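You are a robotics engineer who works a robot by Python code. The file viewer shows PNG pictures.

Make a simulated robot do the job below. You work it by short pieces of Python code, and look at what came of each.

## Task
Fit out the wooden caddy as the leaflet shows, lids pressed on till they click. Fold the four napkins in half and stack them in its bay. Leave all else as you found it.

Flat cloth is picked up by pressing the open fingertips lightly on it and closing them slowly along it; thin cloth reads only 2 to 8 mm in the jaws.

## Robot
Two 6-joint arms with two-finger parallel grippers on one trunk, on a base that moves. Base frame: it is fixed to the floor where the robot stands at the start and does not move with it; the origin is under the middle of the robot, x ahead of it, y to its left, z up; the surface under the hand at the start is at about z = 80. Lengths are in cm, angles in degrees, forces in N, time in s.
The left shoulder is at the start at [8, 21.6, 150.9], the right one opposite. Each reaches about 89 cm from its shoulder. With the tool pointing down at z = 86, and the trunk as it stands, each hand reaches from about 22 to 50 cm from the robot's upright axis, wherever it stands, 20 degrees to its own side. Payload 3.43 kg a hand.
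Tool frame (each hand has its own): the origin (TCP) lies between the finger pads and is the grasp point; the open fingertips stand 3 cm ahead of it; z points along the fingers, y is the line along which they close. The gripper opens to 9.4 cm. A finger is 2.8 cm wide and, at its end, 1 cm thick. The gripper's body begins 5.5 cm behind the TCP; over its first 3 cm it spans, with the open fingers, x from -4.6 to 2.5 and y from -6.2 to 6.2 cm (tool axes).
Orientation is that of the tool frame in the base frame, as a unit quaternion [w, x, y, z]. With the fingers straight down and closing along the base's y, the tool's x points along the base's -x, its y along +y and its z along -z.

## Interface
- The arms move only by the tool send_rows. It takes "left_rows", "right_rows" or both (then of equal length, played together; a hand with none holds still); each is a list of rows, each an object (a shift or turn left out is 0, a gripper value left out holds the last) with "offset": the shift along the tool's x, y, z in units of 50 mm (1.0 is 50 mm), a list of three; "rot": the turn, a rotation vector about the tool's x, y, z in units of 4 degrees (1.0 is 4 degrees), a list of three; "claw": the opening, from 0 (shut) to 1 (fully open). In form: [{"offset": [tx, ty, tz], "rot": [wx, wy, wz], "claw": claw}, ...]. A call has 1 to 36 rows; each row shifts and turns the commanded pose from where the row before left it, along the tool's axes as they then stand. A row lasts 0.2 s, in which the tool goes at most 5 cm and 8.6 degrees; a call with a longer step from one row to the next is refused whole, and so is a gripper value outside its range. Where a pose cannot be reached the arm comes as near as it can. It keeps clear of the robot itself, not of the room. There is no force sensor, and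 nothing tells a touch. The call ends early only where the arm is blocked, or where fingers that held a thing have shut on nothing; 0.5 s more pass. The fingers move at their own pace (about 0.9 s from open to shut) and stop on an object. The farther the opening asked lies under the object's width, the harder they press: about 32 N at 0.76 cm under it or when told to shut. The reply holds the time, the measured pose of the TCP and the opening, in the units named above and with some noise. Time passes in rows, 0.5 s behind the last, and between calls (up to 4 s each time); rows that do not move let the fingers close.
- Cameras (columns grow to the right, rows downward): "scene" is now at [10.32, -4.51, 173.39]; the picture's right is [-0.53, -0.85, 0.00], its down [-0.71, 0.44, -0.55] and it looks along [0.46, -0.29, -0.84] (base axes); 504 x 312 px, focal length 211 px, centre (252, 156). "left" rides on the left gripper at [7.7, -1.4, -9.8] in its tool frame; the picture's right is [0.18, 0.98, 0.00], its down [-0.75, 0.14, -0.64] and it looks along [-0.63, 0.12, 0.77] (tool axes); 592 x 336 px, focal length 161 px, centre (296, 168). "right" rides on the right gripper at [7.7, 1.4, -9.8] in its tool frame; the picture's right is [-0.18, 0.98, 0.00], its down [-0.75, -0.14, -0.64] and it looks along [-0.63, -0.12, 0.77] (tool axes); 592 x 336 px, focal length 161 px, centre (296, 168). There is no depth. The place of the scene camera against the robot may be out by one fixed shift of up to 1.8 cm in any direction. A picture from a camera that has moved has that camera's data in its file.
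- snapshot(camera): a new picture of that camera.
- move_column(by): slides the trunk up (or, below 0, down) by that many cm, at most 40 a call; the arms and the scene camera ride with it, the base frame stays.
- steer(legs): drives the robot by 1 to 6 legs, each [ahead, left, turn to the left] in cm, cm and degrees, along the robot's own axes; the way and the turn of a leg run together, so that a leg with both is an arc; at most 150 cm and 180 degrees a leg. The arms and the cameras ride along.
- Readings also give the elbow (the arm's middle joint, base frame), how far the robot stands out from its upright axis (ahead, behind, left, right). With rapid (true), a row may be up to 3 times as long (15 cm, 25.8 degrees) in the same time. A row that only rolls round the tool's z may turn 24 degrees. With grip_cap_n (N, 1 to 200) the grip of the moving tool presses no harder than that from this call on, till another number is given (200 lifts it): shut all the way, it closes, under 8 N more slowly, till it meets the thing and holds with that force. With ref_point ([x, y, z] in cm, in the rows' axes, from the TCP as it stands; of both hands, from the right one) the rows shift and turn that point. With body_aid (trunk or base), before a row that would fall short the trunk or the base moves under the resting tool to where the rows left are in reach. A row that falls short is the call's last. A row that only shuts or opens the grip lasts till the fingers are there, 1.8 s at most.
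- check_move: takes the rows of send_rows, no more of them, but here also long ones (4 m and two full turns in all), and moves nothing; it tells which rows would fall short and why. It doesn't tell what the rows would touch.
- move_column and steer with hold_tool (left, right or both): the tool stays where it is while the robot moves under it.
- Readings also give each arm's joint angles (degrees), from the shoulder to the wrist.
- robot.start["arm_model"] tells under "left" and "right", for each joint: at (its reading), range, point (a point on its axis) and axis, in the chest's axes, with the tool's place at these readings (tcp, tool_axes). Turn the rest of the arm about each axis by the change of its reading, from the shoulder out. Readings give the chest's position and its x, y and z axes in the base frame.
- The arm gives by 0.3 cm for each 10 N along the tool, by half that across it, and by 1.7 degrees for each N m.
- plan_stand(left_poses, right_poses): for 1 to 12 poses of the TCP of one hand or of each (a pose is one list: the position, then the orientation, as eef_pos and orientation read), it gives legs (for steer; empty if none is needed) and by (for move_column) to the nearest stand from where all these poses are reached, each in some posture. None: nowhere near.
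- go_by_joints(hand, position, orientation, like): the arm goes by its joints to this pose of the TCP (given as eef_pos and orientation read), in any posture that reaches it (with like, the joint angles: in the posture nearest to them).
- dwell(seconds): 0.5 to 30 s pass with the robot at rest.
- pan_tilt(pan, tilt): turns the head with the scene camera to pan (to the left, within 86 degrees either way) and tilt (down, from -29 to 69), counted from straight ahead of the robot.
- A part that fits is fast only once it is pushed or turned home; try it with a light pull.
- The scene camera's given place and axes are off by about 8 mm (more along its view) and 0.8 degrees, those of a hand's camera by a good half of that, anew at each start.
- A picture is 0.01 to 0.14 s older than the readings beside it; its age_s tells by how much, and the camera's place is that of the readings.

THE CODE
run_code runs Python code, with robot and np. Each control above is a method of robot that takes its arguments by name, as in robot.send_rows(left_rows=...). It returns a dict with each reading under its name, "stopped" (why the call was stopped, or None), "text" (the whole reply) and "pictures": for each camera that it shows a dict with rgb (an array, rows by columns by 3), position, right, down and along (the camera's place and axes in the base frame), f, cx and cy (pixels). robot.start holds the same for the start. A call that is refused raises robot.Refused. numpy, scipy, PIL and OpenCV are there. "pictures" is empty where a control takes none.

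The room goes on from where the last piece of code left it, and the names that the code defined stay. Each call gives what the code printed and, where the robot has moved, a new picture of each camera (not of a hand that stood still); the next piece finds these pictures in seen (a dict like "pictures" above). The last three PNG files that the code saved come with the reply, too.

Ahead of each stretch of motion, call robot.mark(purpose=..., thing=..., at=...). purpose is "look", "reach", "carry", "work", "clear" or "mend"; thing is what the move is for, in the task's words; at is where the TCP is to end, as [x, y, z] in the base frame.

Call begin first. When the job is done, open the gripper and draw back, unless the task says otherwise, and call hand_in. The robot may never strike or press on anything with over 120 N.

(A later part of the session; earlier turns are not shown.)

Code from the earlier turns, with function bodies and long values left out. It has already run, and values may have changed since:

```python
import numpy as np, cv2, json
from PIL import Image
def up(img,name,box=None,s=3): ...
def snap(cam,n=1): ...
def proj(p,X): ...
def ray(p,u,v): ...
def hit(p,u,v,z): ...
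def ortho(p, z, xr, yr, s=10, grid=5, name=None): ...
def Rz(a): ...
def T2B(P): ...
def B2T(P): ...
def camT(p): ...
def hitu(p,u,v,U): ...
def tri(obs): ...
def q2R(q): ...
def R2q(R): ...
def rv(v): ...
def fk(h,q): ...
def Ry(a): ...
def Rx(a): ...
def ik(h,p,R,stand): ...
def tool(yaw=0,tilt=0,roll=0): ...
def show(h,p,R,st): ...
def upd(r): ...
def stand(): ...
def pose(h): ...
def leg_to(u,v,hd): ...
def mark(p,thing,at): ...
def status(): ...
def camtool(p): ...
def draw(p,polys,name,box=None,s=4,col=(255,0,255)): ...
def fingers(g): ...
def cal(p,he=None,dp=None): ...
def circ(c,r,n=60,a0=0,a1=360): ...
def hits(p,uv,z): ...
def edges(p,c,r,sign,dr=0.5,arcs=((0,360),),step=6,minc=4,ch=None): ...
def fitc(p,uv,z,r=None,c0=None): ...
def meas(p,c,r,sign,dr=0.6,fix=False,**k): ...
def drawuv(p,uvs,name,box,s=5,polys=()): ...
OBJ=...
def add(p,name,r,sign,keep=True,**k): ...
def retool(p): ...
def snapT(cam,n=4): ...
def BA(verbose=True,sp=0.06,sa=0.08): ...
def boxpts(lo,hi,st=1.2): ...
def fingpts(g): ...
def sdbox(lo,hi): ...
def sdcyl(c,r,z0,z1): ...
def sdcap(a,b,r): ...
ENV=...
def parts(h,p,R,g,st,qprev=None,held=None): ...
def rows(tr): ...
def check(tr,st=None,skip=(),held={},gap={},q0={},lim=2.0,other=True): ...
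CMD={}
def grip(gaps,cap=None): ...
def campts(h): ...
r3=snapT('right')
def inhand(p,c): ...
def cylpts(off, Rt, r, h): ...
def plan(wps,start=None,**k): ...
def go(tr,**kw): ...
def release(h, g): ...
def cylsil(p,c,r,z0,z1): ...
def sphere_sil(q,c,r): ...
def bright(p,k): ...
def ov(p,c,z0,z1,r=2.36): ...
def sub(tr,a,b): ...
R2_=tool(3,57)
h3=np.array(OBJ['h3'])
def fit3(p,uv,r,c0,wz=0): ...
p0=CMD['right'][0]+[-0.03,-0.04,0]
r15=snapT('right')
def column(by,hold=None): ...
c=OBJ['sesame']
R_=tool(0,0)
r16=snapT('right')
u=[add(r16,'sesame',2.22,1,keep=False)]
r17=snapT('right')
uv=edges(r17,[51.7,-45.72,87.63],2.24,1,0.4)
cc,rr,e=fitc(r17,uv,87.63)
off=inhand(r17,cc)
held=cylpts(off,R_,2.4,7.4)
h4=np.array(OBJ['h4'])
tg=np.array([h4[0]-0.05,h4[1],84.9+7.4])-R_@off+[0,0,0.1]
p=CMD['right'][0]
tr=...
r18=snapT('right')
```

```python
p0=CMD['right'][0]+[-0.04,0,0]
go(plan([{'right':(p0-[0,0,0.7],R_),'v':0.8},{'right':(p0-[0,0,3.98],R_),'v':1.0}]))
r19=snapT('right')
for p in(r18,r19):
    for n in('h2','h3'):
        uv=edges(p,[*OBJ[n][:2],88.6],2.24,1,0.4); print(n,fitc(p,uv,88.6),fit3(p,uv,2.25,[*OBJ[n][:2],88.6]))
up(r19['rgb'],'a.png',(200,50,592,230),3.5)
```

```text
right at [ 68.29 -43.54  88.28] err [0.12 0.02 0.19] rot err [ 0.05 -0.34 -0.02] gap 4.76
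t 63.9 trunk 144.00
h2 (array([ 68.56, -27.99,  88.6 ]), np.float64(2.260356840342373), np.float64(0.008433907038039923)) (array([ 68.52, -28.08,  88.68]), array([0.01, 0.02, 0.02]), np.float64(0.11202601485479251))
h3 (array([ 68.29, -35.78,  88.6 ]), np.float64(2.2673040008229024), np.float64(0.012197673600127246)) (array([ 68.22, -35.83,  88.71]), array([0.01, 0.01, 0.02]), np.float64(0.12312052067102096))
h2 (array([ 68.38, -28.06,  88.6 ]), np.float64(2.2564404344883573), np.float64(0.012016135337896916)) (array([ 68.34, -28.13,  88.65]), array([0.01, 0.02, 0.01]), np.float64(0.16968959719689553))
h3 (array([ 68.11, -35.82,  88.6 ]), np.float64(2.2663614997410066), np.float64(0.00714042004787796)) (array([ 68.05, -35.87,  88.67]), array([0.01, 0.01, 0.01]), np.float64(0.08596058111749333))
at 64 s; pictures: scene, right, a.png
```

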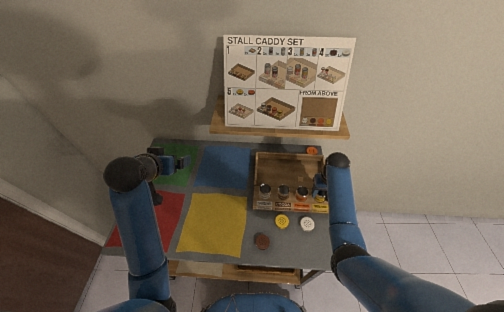

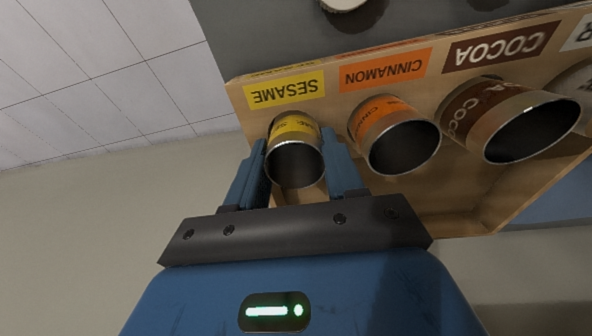

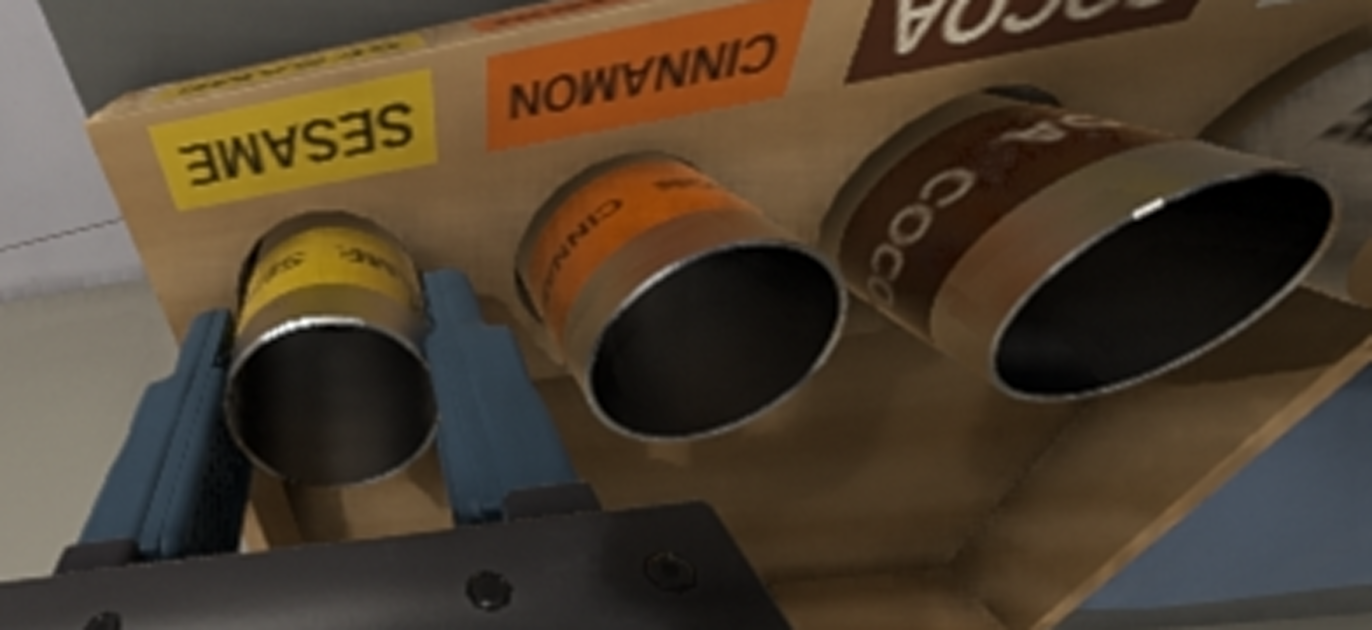

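```python
ENV['sesame']=sdcyl(OBJ['h4'],2.4,81,88.6)
release('right',0)
p0=CMD['right'][0]+[0,0,0.3]
mark('clear','sesame shaker',p0+[0,0,5.3])
go(plan([{'right':(p0,R_,6.1),'n':2.5},{'right':(p0+[0,0,5.3],R_,6.1),'v':2.5}]))
r20=snapT('right')
b=OBJ['bl']; b=[49.2,-20.05]
tr=plan([{'right':((60,-33,93.8),R_,7)},{'right':((b[0]+1,b[1]-1,90),R_,7.4)},{'right':((b[0],b[1],87.5),R_,7.4),'v':2}])
check(tr)
mark('reach','brown lid',(b[0],b[1],83.5))
go(tr)
r21=snapT('right')
for n in('h2','h3','h4'):
    uv=edges(r20,[*OBJ[n][:2],88.6],2.24,1,0.4); print(n,fitc(r20,uv,88.6),fit3(r20,uv,2.25,[*OBJ[n][:2],88.6]))
uv=edges(r21,[*b,81.85],2.73,0,0.5,arcs=((-100,100),),step=4); print(fitc(r21,uv,81.85),fit3(r21,uv,2.73,[*b,81.85]))
q=bright(r21,1.6)
draw(q,[circ([*b,81.85],2.73),circ([*b,80.25],2.73),[[*b,81.85]]],'a.png',(220,70,380,190),8)
```

```text
right at [ 68.22 -43.56  93.66] err [ 0.04 -0.   -0.03] rot err [ 0.03 -0.23 -0.14] gap 6.05
t 66.1 trunk 143.99
right rows 12 min margin 8 at 5 [  -6.    5.    0.  102.   -0. -107.   10.] max d 55.1 max jump 5 end q [-31.  -4.   0. 101.  -0. -97.  35.]
  arms apart 22.5 (11, 'body', 'wrist')
  close: []
right at [ 49.25 -19.96  87.34] err [ 0.05  0.09 -0.16] rot err [ 0.18 -0.44 -0.02] gap 7.35
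t 68.9 trunk 143.99
h2 (array([ 68.46, -27.95,  88.6 ]), np.float64(2.268102427351989), np.float64(0.011191982838720138)) (array([ 68.39, -28.07,  88.73]), array([0.01, 0.02, 0.02]), np.float64(0.13547988725005403))
h3 (array([ 68.19, -35.76,  88.6 ]), np.float64(2.2706500689198963), np.float64(0.020670864678738576)) (array([ 68.11, -35.83,  88.76]), array([0.01, 0.01, 0.03]), np.float64(0.21356773002974902))
h4 (array([ 68.31, -43.55,  88.6 ]), np.float64(2.264751676746124), np.float64(0.013637923969068044)) (array([ 68.26, -43.54,  88.7 ]), array([0.01, 0.01, 0.03]), np.float64(0.10765959974204993))
(array([ 49.14, -19.83,  81.85]), np.float64(2.6704127985428867), np.float64(0.0090530850019519)) (array([ 49.31, -19.86,  81.51]), array([0.04, 0.01, 0.05]), np.float64(0.08054523790741228))
at 69 s; pictures: scene, right, a.png
```

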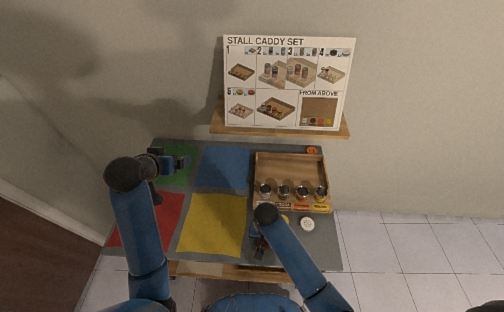

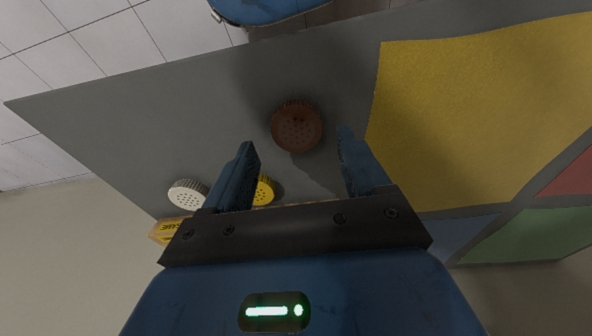

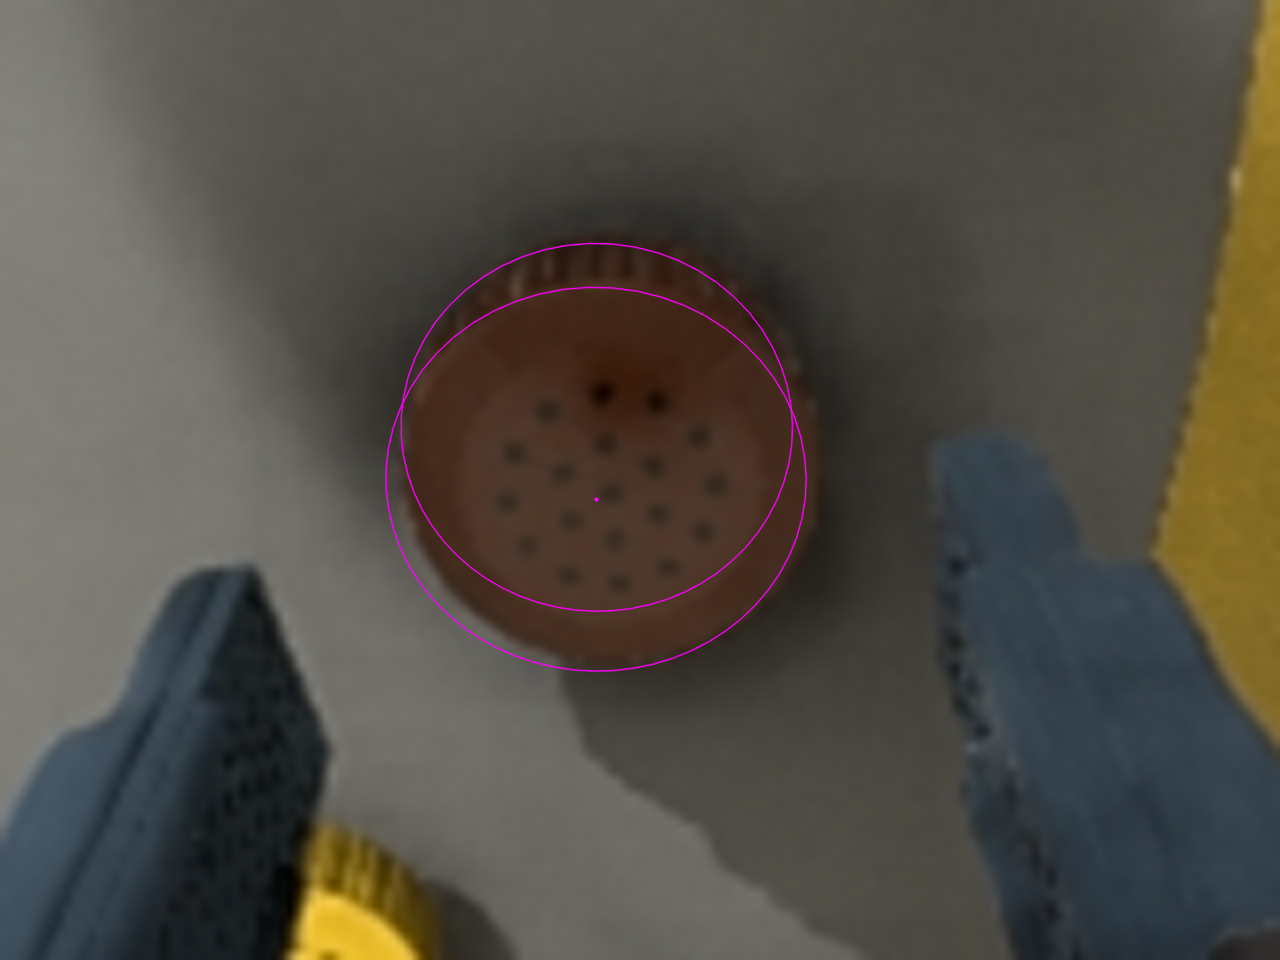

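```python
print(tri([(cal(r21),220+611/8,70+492/8),(cal(r3),120+1139/3.8,388/3.8)]))
c=hit(cal(r21),220+611/8,70+492/8,81.8); print(c)
err=pose('right')[0]-CMD['right'][0]
go(plan([{'right':(np.array([c[0],c[1],83.45])-err,R_,7.0)}],v=1.8))
grip({'right':0},cap=28)
r22=snapT('right')
draw(bright(r22,1.8),[circ([*c[:2],81.8],2.7),circ([*c[:2],80.2],2.7),[c]],'a.png',(220,80,380,200),8)
```

```text
(array([ 49.13, -19.84,  81.86]), [array([-0., -0.]), array([0., 0.])])
[ 49.16 -19.84  81.8 ]
right at [ 49.29 -19.86  83.47] err [ 0.18  0.07 -0.14] rot err [ 0.18 -0.44 -0.02] gap 7.03
t 70.1 trunk 143.99
right gap 5.35 [ 49.26 -19.87  83.48] None
at 72 s; pictures: scene, right, a.png
```

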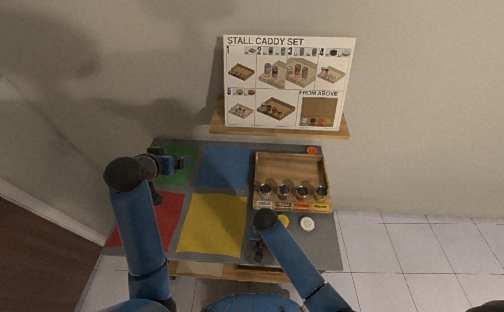

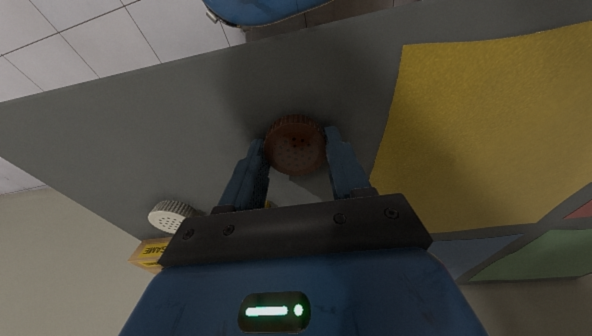

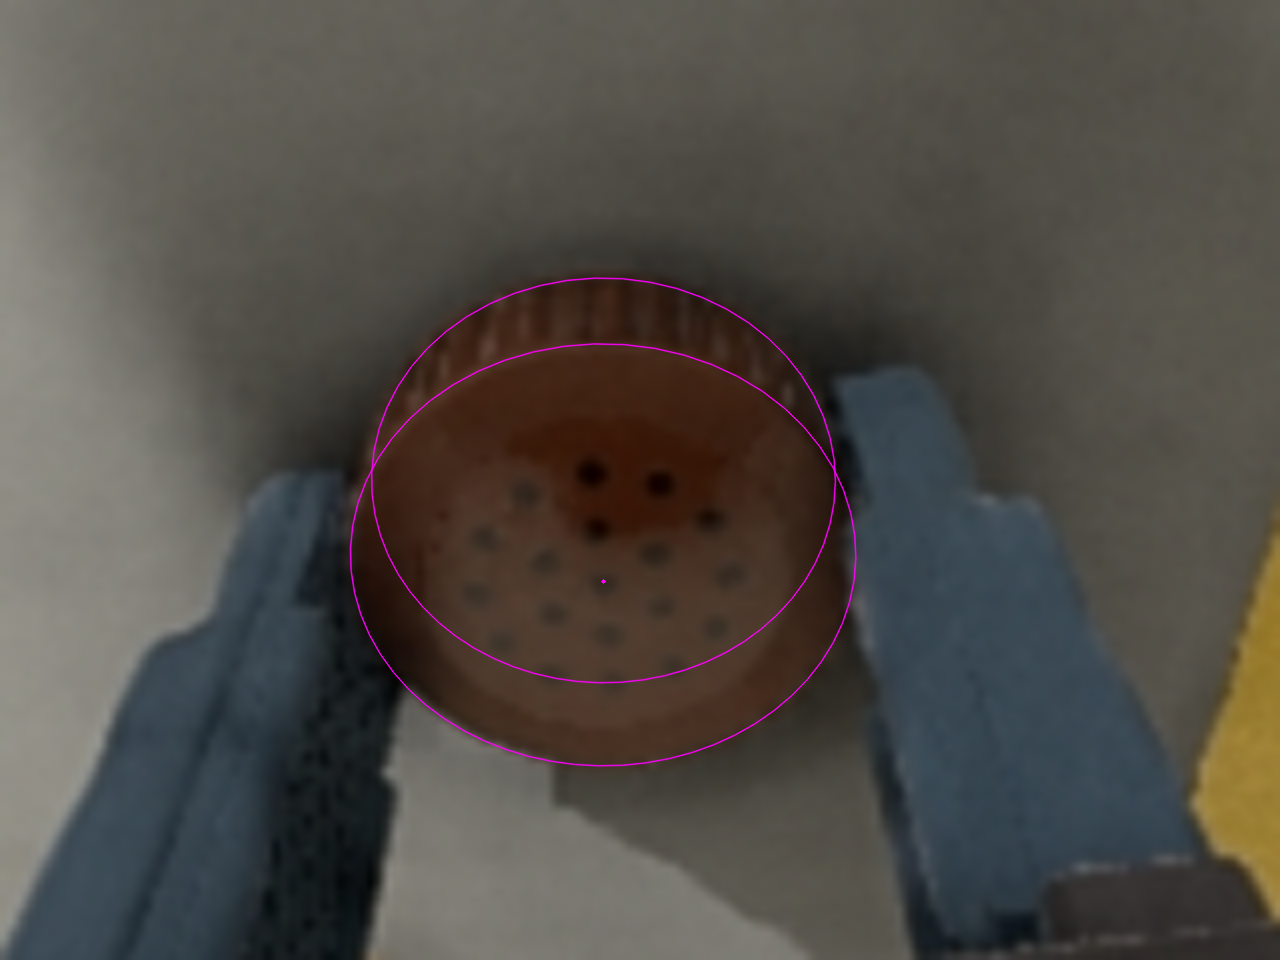

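```python
c=np.array([49.16,-19.84,81.82]); off=inhand(r22,c); print(off)
RIM={'h1':np.array([68.3,-20.25,88.65]),'h2':np.array([68.42,-28.02,88.65]),'h3':np.array([68.15,-35.8,88.65]),'h4':np.array([68.28,-43.54,88.65])}
held=cylpts(off,R_,2.73,1.6)
tg=RIM['h2']+[0,0,2.0+1.6]-R_@off; print(tg)
p=CMD['right'][0]
tr=plan([{'right':(p+[0,0,3],R_),'v':2.2},{'right':((57,-23.5,94.3),R_)},{'right':(tg+[-2,0.6,0.7],R_)},{'right':(tg,R_),'v':1.5}])
ENV.pop('bl'); check(tr,skip=('table',),held={'right':held},gap={'right':5.4})
mark('carry','brown lid',tg-[0,0,3.3])
go(tr)
r23=snapT('right')
def rims(p,ns,**k):
    us=[]
    for n in ns:
        uv=edges(p,RIM[n],2.25,1,0.4,**k); a=fitc(p,uv,88.65,2.26,RIM[n]); print(n,a[0],a[0]-RIM[n],'e %.3f'%a[2],fit3(p,uv,2.26,RIM[n])[0]); us.append(uv)
    return us
us=rims(r23,('h1','h3','h4'))
q=bright(r23,1.6); lc=r23['tp']+r23['tR']@off; print('lid at',lc)
draw(q,[circ(lc,2.7),[lc],circ(RIM['h2'],2.36,30,100,260),circ(RIM['h1'],2.26),circ(RIM['h3'],2.26)],'a.png',(180,70,420,200),5.6)
```

```text
[0.11 0.02 1.67]
[ 68.53 -28.04  93.92]
right rows 11 min margin 7 at 6 [ -19.    7.    0.  101.   -0. -108.   23.] max d 56.2 max jump 5 end q [ -10.   20.    0.   82.   -0. -102.   14.]
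  arms apart 22.5 (4, 'body', 'wrist')
  close: []
right at [ 68.63 -27.99  93.83] err [ 0.1   0.05 -0.09] rot err [ 0.16 -0.32 -0.02] gap 5.35
t 74.5 trunk 143.99
h1 [ 68.39 -20.3   88.65] [ 0.09 -0.05  0.  ] e 0.020 [ 68.42 -20.26  88.58]
h3 [ 68.07 -35.7   88.65] [-0.08  0.1   0.  ] e 0.033 [ 68.17 -35.82  88.45]
h4 [ 68.19 -43.41  88.65] [-0.09  0.13  0.  ] e 0.021 [ 68.28 -43.6   88.48]
lid at [ 68.51 -27.97  92.18]
at 75 s; pictures: scene, right, a.png
```

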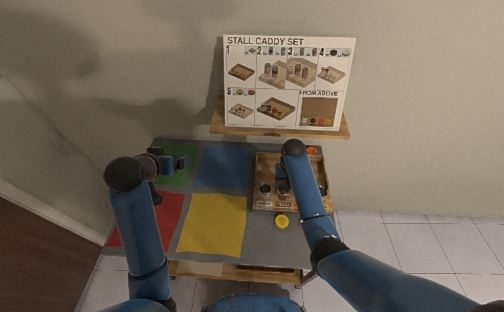

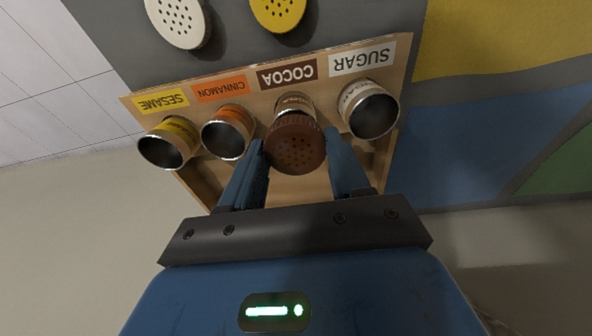

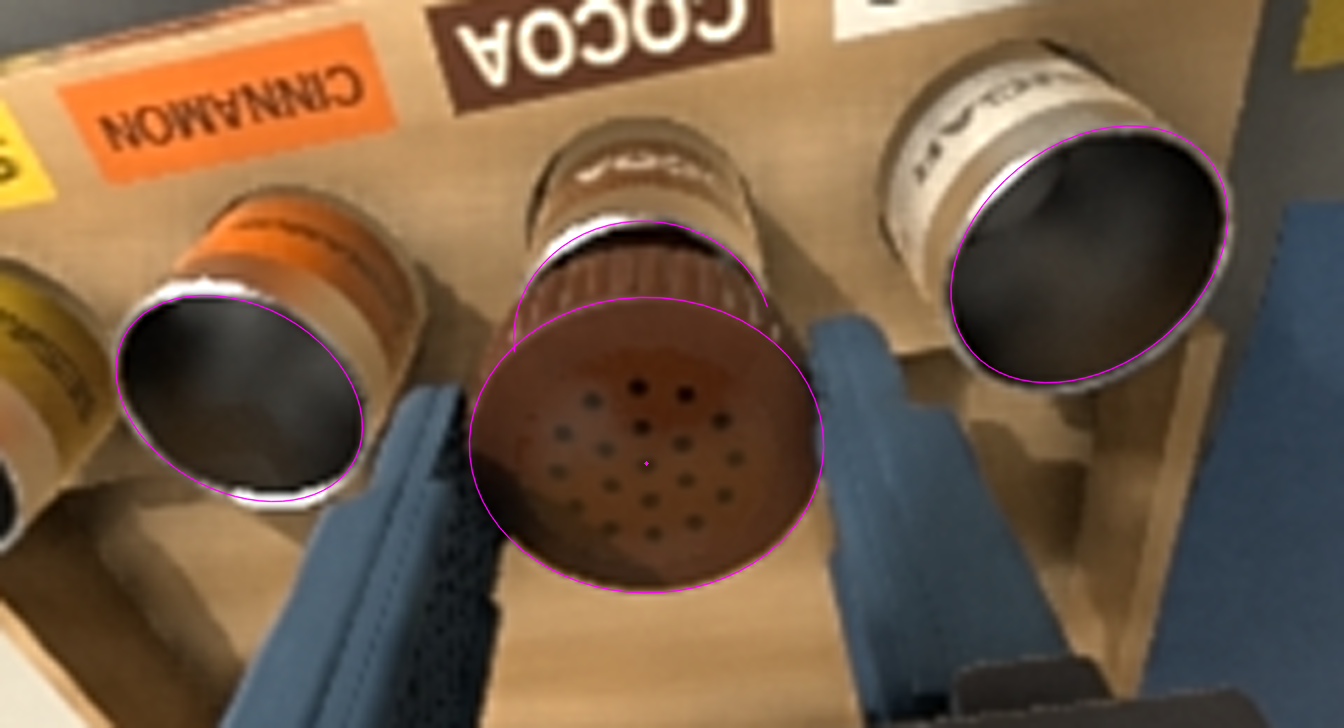

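```python
uv=edges(r23,[68.42,-28.03,88.52],2.26,1,0.3,arcs=((145,215),),step=3); print(fitc(r23,uv,88.52,2.26,RIM['h2']))
d=np.array([68.44-lc[0],-28.04-lc[1],0]); p0=CMD['right'][0]+d
mark('work','brown lid',(p0[0],p0[1],90.4))
go(plan([{'right':(p0-[0,0,1.2],R_),'v':1.0},{'right':((p0[0],p0[1],90.2),R_),'v':0.7}]))
r24=snapT('right')
q=bright(r24,1.6); lc=r24['tp']+r24['tR']@off; print('lid at',lc)
draw(q,[circ(lc,2.7),[lc],circ(RIM['h1'],2.26),circ(RIM['h3'],2.26)],'a.png',(170,70,430,220),5.2)
```

```text
(array([ 68.42, -27.99,  88.52]), 2.26, np.float64(0.015734846011175474))
right at [ 68.55 -28.04  90.69] err [0.09 0.07 0.49] rot err [ 0.2  -0.55 -0.02] gap 5.35
t 76.1 trunk 144.01
lid at [ 68.47 -28.01  89.03]
at 76 s; pictures: scene, right, a.png
```

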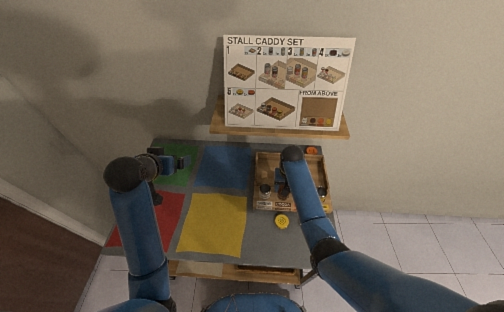

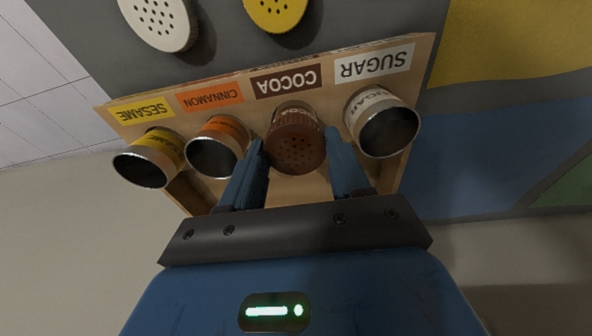

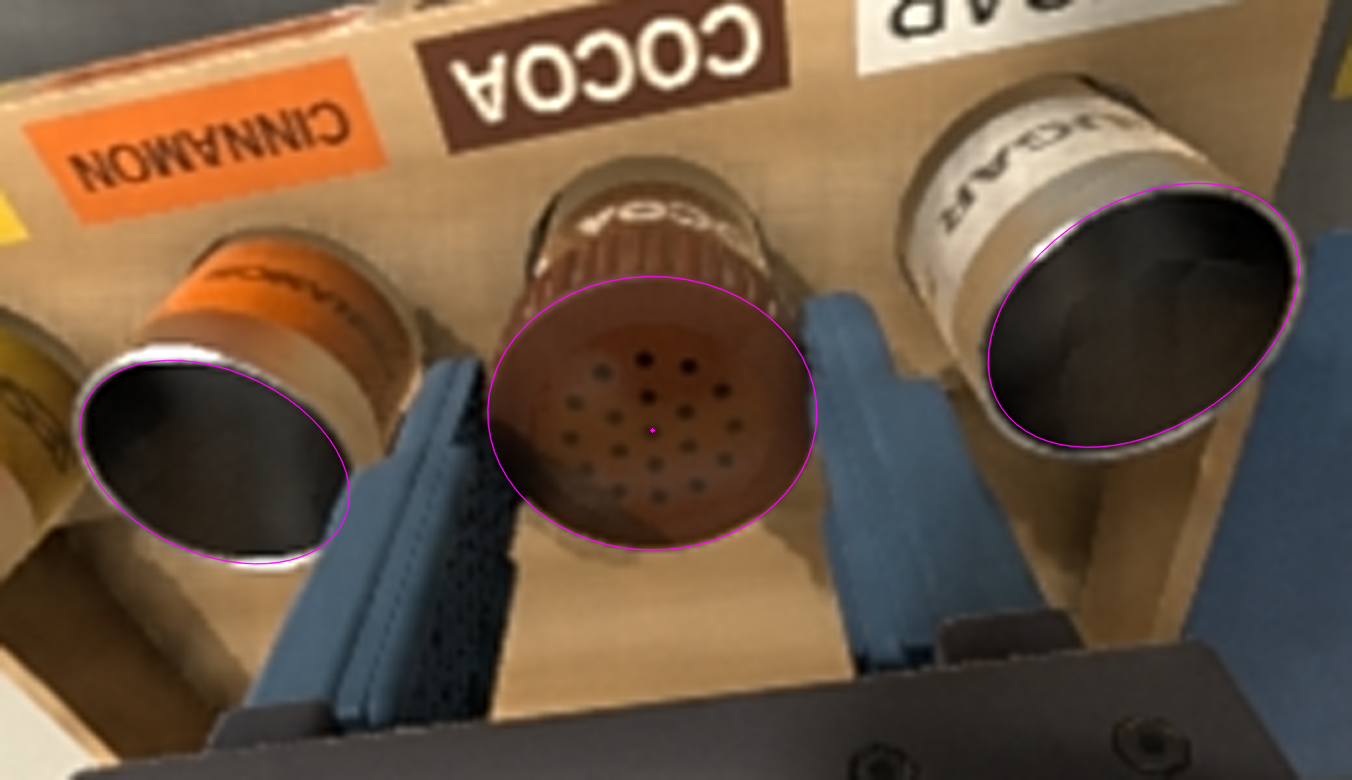

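```python
for z in (89.7,89.15):
    go(plan([{'right':((p0[0],p0[1],z),R_),'n':2}],T=1))
r25=snapT('right')
q=bright(r25,1.6); lc=r25['tp']+r25['tR']@off; print('lid at',lc)
us=rims(r25,('h1','h3'))
draw(q,[circ(lc,2.7),[lc],circ(RIM['h1'],2.26),circ(RIM['h3'],2.26)],'a.png',(170,70,430,220),5.2)
```

```text
right at [ 68.54 -28.05  90.59] err [0.07 0.07 0.89] rot err [ 0.2  -0.55 -0.02] gap 5.35
t 77.1 trunk 144.00
right at [ 68.54 -28.05  90.57] err [0.07 0.07 1.42] rot err [ 0.1  -0.68 -0.02] gap 5.35
t 77.7 trunk 144.01
lid at [ 68.45 -28.02  88.91]
h1 [ 68.38 -20.32  88.65] [ 0.08 -0.07  0.  ] e 0.014 [ 68.4  -20.31  88.62]
h3 [ 68.1  -35.7   88.65] [-0.05  0.1   0.  ] e 0.030 [ 68.21 -35.89  88.45]
at 78 s; pictures: scene, a.png
```

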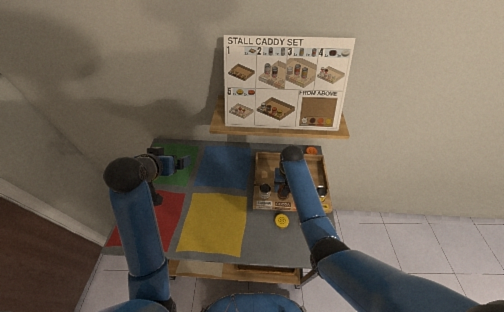

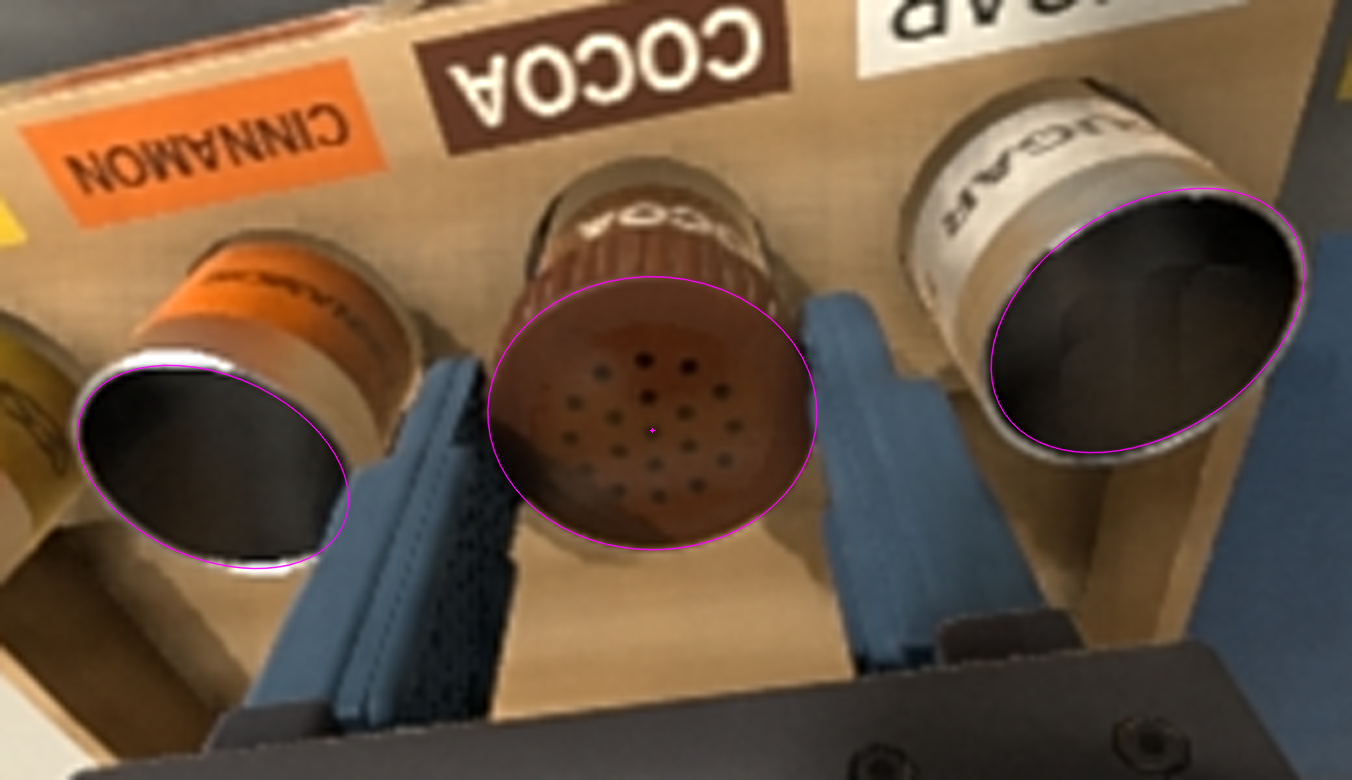

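```python
go(plan([{'right':((p0[0]-0.02,p0[1],91.35),R_),'n':3}],T=1))
r26=snapT('right')
def side(ps,name,box,s,k=1.6): Image.fromarray(np.hstack([draw(bright(p,k),[],None,box,s) for p in ps])).save(name)
side([r25,r26],'a.png',(250,85,345,180),7)
```

```text
right at [ 68.5  -28.06  91.32] err [ 0.06  0.05 -0.03] rot err [ 0.16 -0.32 -0.02] gap 5.35
t 78.9 trunk 143.98
at 79 s; pictures: scene, right, left, a.png
```

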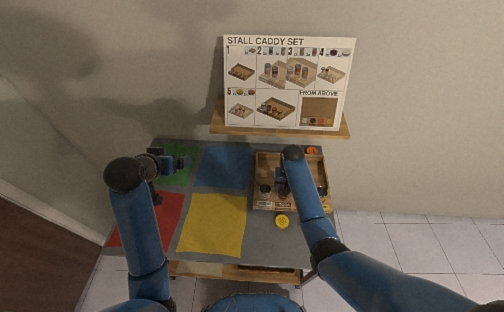

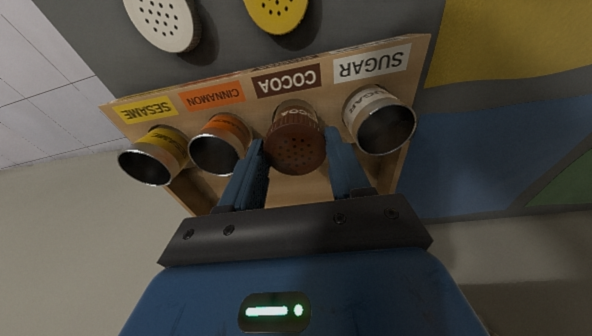

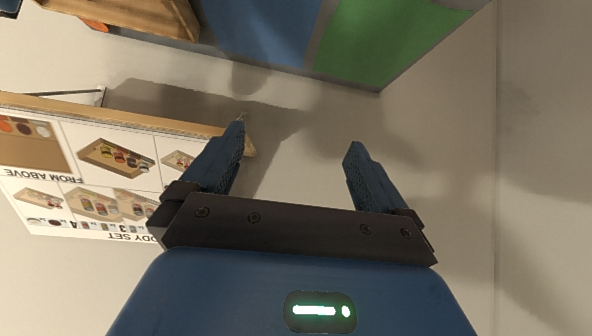

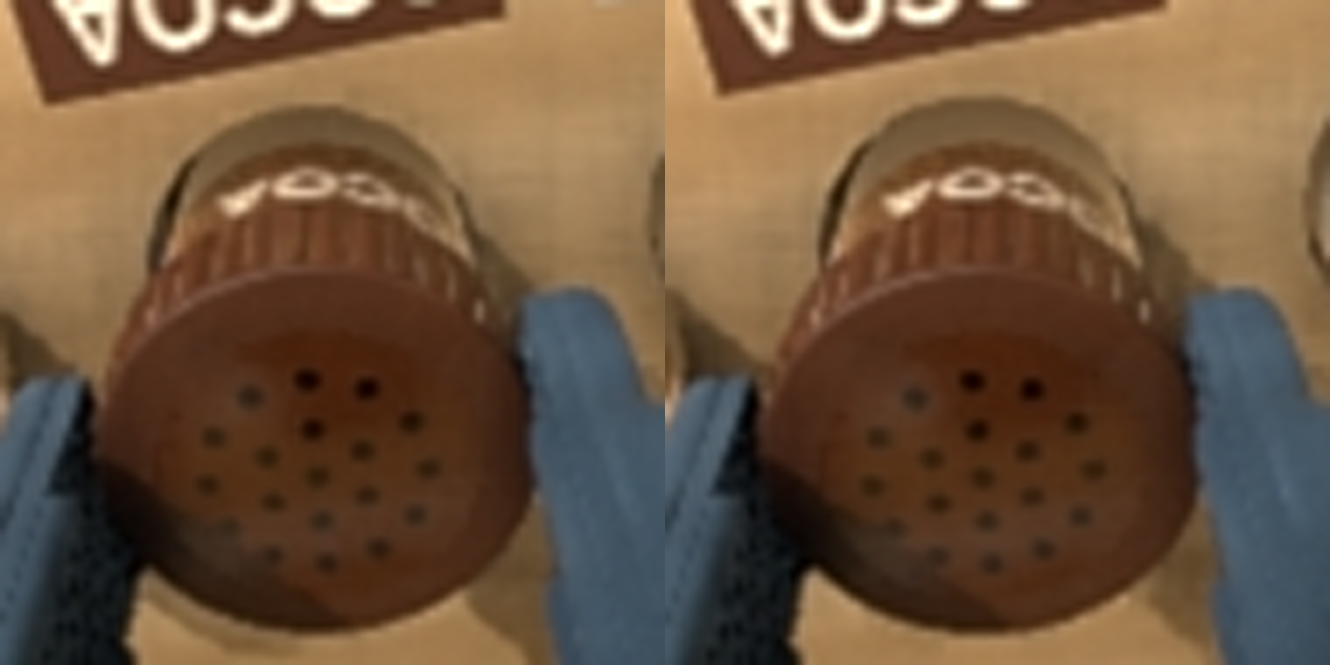

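```python
go(plan([{'right':((p0[0],p0[1],90.5),R_),'n':1.5}],T=1))
release('right',0)
ENV['cocoa_lid']=sdcyl(RIM['h2'],2.73,87.3,88.95)
p0=CMD['right'][0]+[0,0,0.15]
mark('clear','brown lid',p0+[0,0,3])
go(plan([{'right':(p0,R_,6.4),'n':2.5},{'right':(p0+[0,0,3],R_,6.4),'v':2}]))
r27=snapT('right')
b=[57.3,-37.85]
tr=plan([{'right':((63,-32.5,93.8),R_,7)},{'right':((b[0]+0.8,b[1]+0.7,90.5),R_,7.2),'v':2.8},{'right':((b[0],b[1],87.5),R_,7.2),'v':2}])
check(tr)
mark('reach','white lid',(b[0],b[1],83.5))
go(tr)
r28=snapT('right')
draw(bright(r28,1.2),[circ([*b,81.83],2.7),circ([*b,80.22],2.7),[[*b,81.83]]],'a.png',(220,70,380,190),8)
us=rims(r27,('h1','h3','h4'))
draw(bright(r27,1.4),[circ([*RIM['h2'][:2],88.92],2.7)],'b.png',(170,70,430,220),5.2)
```

```text
right at [ 68.51 -28.07  90.58] err [0.05 0.05 0.08] rot err [ 0.16 -0.32 -0.02] gap 5.35
t 79.8 trunk 143.99
right at [ 68.5  -28.06  93.6 ] err [ 0.04  0.05 -0.05] rot err [ 0.16 -0.32 -0.02] gap 6.26
t 81.7 trunk 143.99
right rows 8 min margin 9 at 3 [  -5.   10.    0.   96.   -0. -106.    9.] max d 56.3 max jump 6 end q [  2.  -1.   0.  98.  -0. -97.   2.]
  arms apart 29.0 (0, 'finger', 'body')
  close: ['r finger-cocoa_lid 1.7@1']
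right at [ 57.39 -37.83  87.4 ] err [ 0.09  0.02 -0.1 ] rot err [ 0.16 -0.32 -0.02] gap 7.07
t 83.7 trunk 143.99
h1 [ 68.38 -20.31  88.65] [ 0.08 -0.06  0.  ] e 0.012 [ 68.4  -20.3   88.62]
h3 [ 68.09 -35.74  88.65] [-0.06  0.06  0.  ] e 0.027 [ 68.18 -35.91  88.43]
h4 [ 68.21 -43.49  88.65] [-0.07  0.05  0.  ] e 0.019 [ 68.27 -43.64  88.52]
at 84 s; pictures: scene, right, a.png, b.png
```

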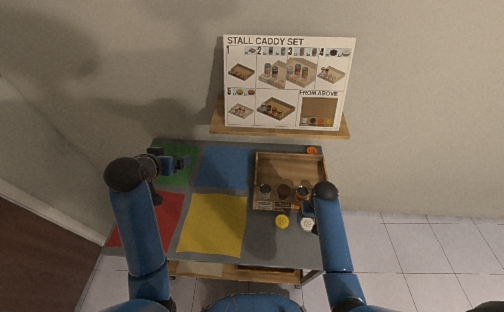

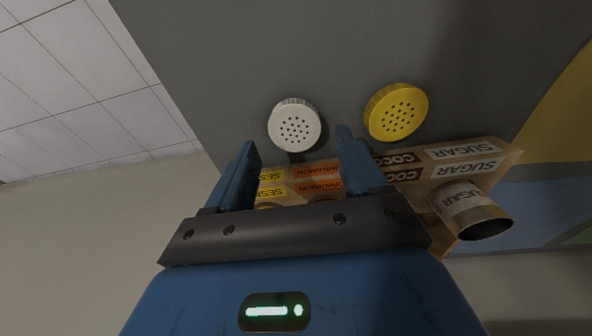

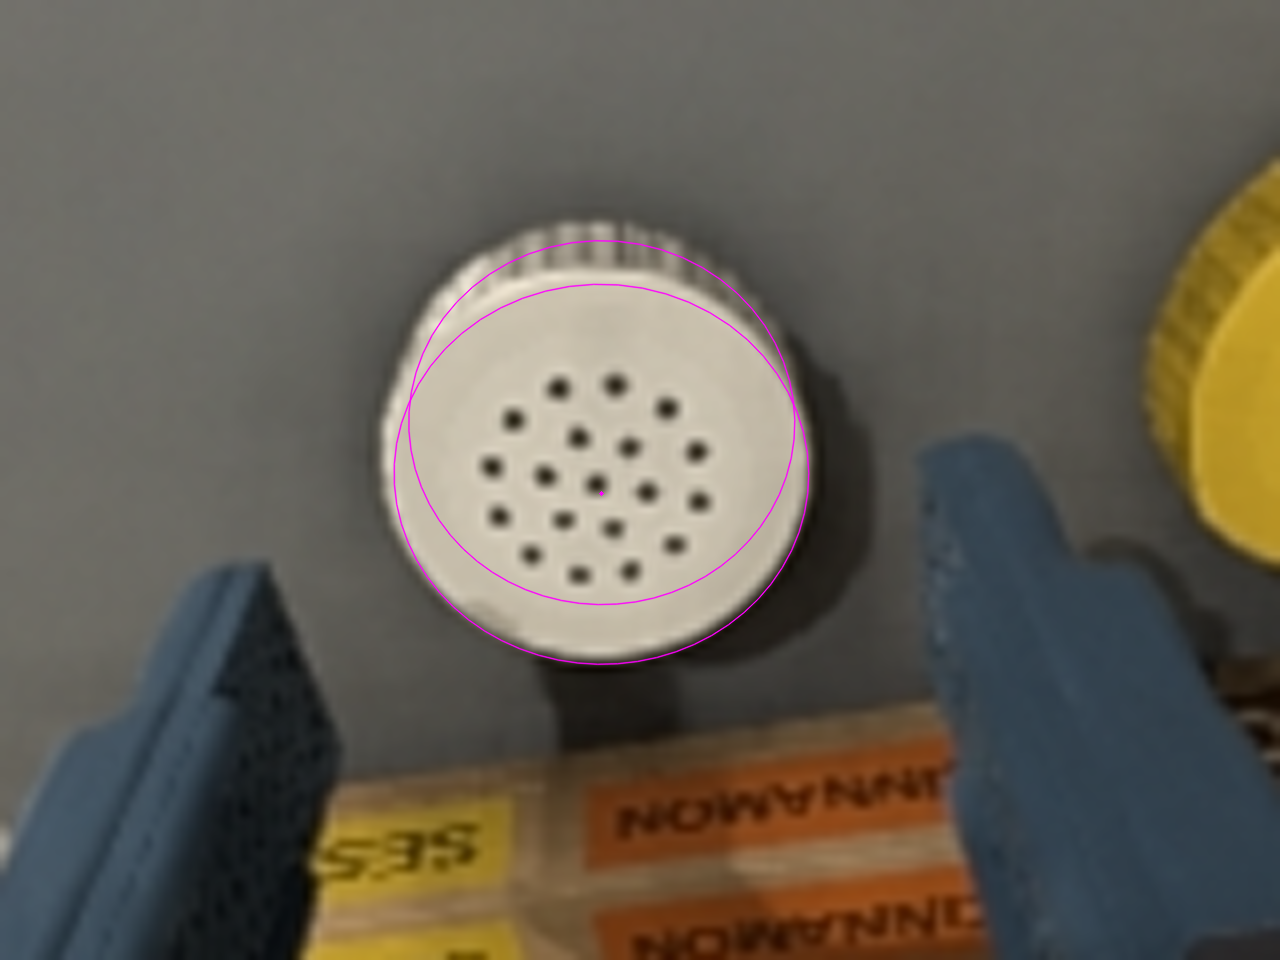

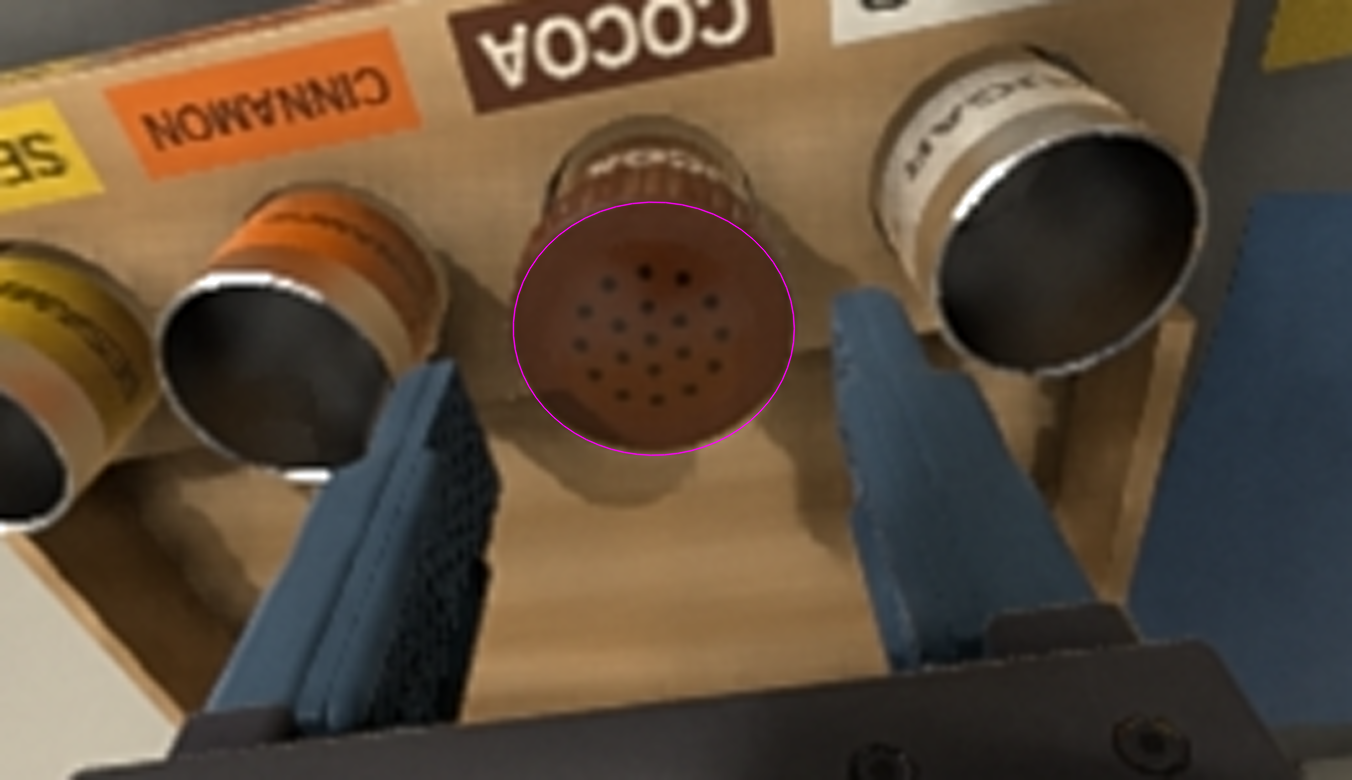

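```python
def dot(p,uv0,w=2.2):
    g=p['f32'].mean(2); uv=np.array(uv0,float)
    for it in range(4):
        x0,y0=int(uv[0])-4,int(uv[1])-4; A=g[y0:y0+9,x0:x0+9]; X,Y=np.meshgrid(np.arange(9)+x0+.5,np.arange(9)+y0+.5)
        m=np.hypot(X-uv[0],Y-uv[1])<w+0.6; W=np.clip(np.percentile(A[m],75)-A,0,None)*m
        uv=np.array([(W*X).sum(),(W*Y).sum()])/W.sum()
    return uv
def pick_lid(pic,uv0,name):
    c=hit(cal(pic),*dot(pic,uv0),81.82); print('lid',c)
    err=pose('right')[0]-CMD['right'][0]
    tr=plan([{'right':(np.array([c[0],c[1],83.45])-err,R_,7.0)}],v=1.8); check(tr,skip=('table',name)); go(tr)
    grip({'right':0},cap=28)
    p=snapT('right'); q=cal(p); c2=hit(q,*dot(p,proj(q,c)),81.82); off=inhand(p,c2); print(c2,off); ENV.pop(name)
    return off
off=pick_lid(r28,(220+597/8,70+484/8),'wl')
RIM['h1']=np.array([68.39,-20.3,88.6])
held=cylpts(off,R_,2.73,1.6)
tg=RIM['h1']+[-0.07,-0.04,2.0+1.65]-R_@off; print(tg)
p=CMD['right'][0]
tr=plan([{'right':(p+[0,0,3],R_),'v':2.2},{'right':((59.5,-30,94.3),R_)},{'right':(tg+[-2,-1.5,0.7],R_)},{'right':(tg,R_),'v':1.5}])
check(tr,skip=('table',),held={'right':held},gap={'right':5.4})
mark('carry','white lid',tg-[0,0,3.3])
go(tr)
r29=snapT('right')
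us=rims(r29,('h3','h4'))
q=bright(r29,1.3); lc=r29['tp']+r29['tR']@off; print('lid at',lc)
uv=edges(r29,[68.39,-20.3,88.55],2.26,1,0.3,arcs=((145,215),),step=3); print(fitc(r29,uv,88.55,2.26,RIM['h1']))
draw(q,[circ(lc,2.7),[lc],circ(RIM['h1'],2.26,30,100,260),circ([*RIM['h2'][:2],88.92],2.7),circ(RIM['h3'],2.26)],'a.png',(130,70,370,200),5.6)
```

```text
lid [ 57.16 -37.88  81.82]
right rows 4 min margin 18 at 0 [  2.  -1.   0.  98.  -0. -97.   2.] max d 53.1 max jump 3 end q [  2.  -1.   0.  91.  -0. -90.   2.]
  arms apart 31.1 (0, 'upper', 'upper')
  close: []
right at [ 57.21 -37.84  83.44] err [ 0.14  0.06 -0.11] rot err [ 0.16 -0.32 -0.02] gap 7.07
t 84.7 trunk 143.99
right gap 5.35 [ 57.2  -37.84  83.43] None
[ 57.18 -37.83  81.82] [0.03 0.01 1.61]
[ 68.35 -20.35  93.86]
right rows 11 min margin 7 at 6 [ -12.    8.    0.   99.   -0. -108.   16.] max d 58.2 max jump 7 end q [ -18.   24.    0.   76.   -0. -100.   22.]
  arms apart 21.3 (11, 'finger', 'body')
  close: []
right at [ 68.43 -20.29  93.74] err [ 0.09  0.06 -0.12] rot err [ 0.26 -0.19 -0.02] gap 5.35
t 89.0 trunk 143.99
h3 [ 68.2  -35.63  88.65] [0.05 0.17 0.  ] e 0.052 [ 68.34 -36.03  88.29]
h4 [ 68.28 -43.29  88.65] [0.   0.25 0.  ] e 0.038 [ 68.45 -43.85  88.34]
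lid at [ 68.43 -20.29  92.12]
(array([ 68.47, -20.14,  88.55]), 2.26, np.float64(0.013115827784192513))
at 89 s; pictures: scene, right, a.png
```

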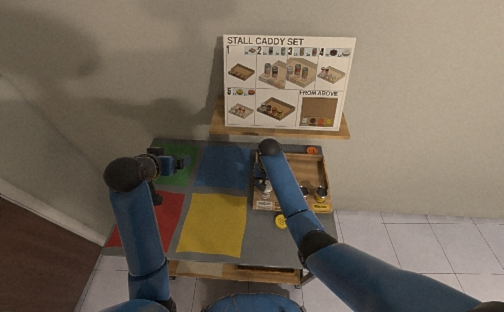

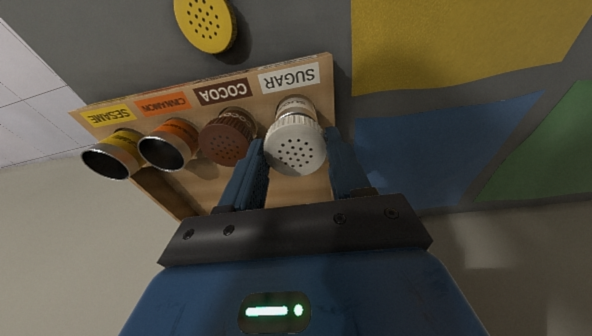

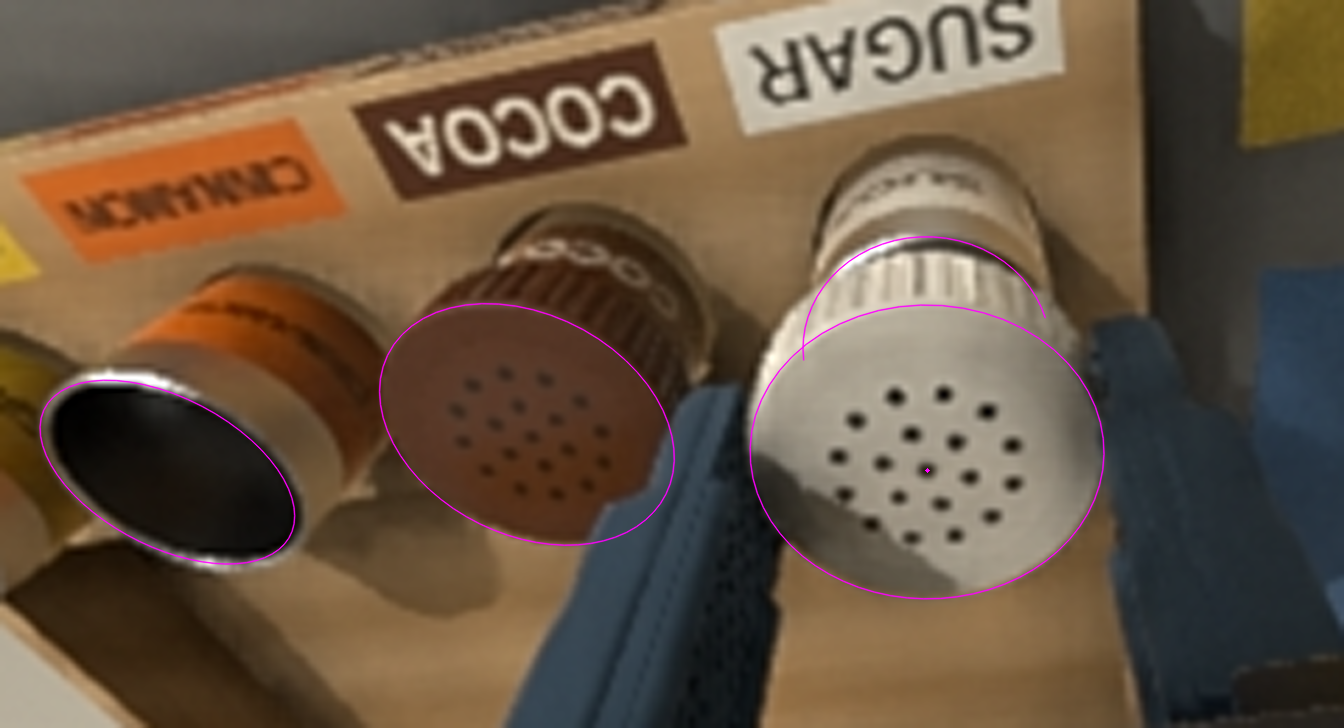

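```python
def press_lid(name,p0,zhome,R_,over=1.42):
    mark('work',name,(p0[0],p0[1],zhome))
    go(plan([{'right':(p0-[0,0,1.2],R_),'v':1.0},{'right':((p0[0],p0[1],zhome+0.1),R_),'v':0.7}]))
    a=snapT('right',2); za=pose('right')[0][2]
    if za>zhome+0.6: print('not on the rim?'); return a,None,None
    go(plan([{'right':((p0[0],p0[1],zhome-over),R_),'n':4}],T=1))
    b=snapT('right')
    go(plan([{'right':((p0[0]-0.02,p0[1],zhome+0.8),R_),'n':3}],T=1))
    c=snapT('right'); return a,b,c
p0=CMD['right'][0]+[0.04,0.08,0]
a,b,c=press_lid('white lid',p0,90.52,R_)
side([x for x in(a,b,c) if x],'a.png',(255,85,340,180),5.4,1.3)
```

```text
right at [ 68.48 -20.21  90.65] err [0.09 0.06 0.03] rot err [ 0.16 -0.32 -0.02] gap 5.35
t 90.4 trunk 143.99
right at [ 68.52 -20.2   90.5 ] err [0.13 0.07 1.4 ] rot err [-0.01 -0.7  -0.02] gap 5.39
t 91.7 trunk 144.01
right at [ 68.39 -20.22  91.28] err [ 0.02  0.05 -0.04] rot err [ 0.16 -0.32 -0.02] gap 5.35
t 93.0 trunk 143.98
at 93 s; pictures: scene, right, a.png
```

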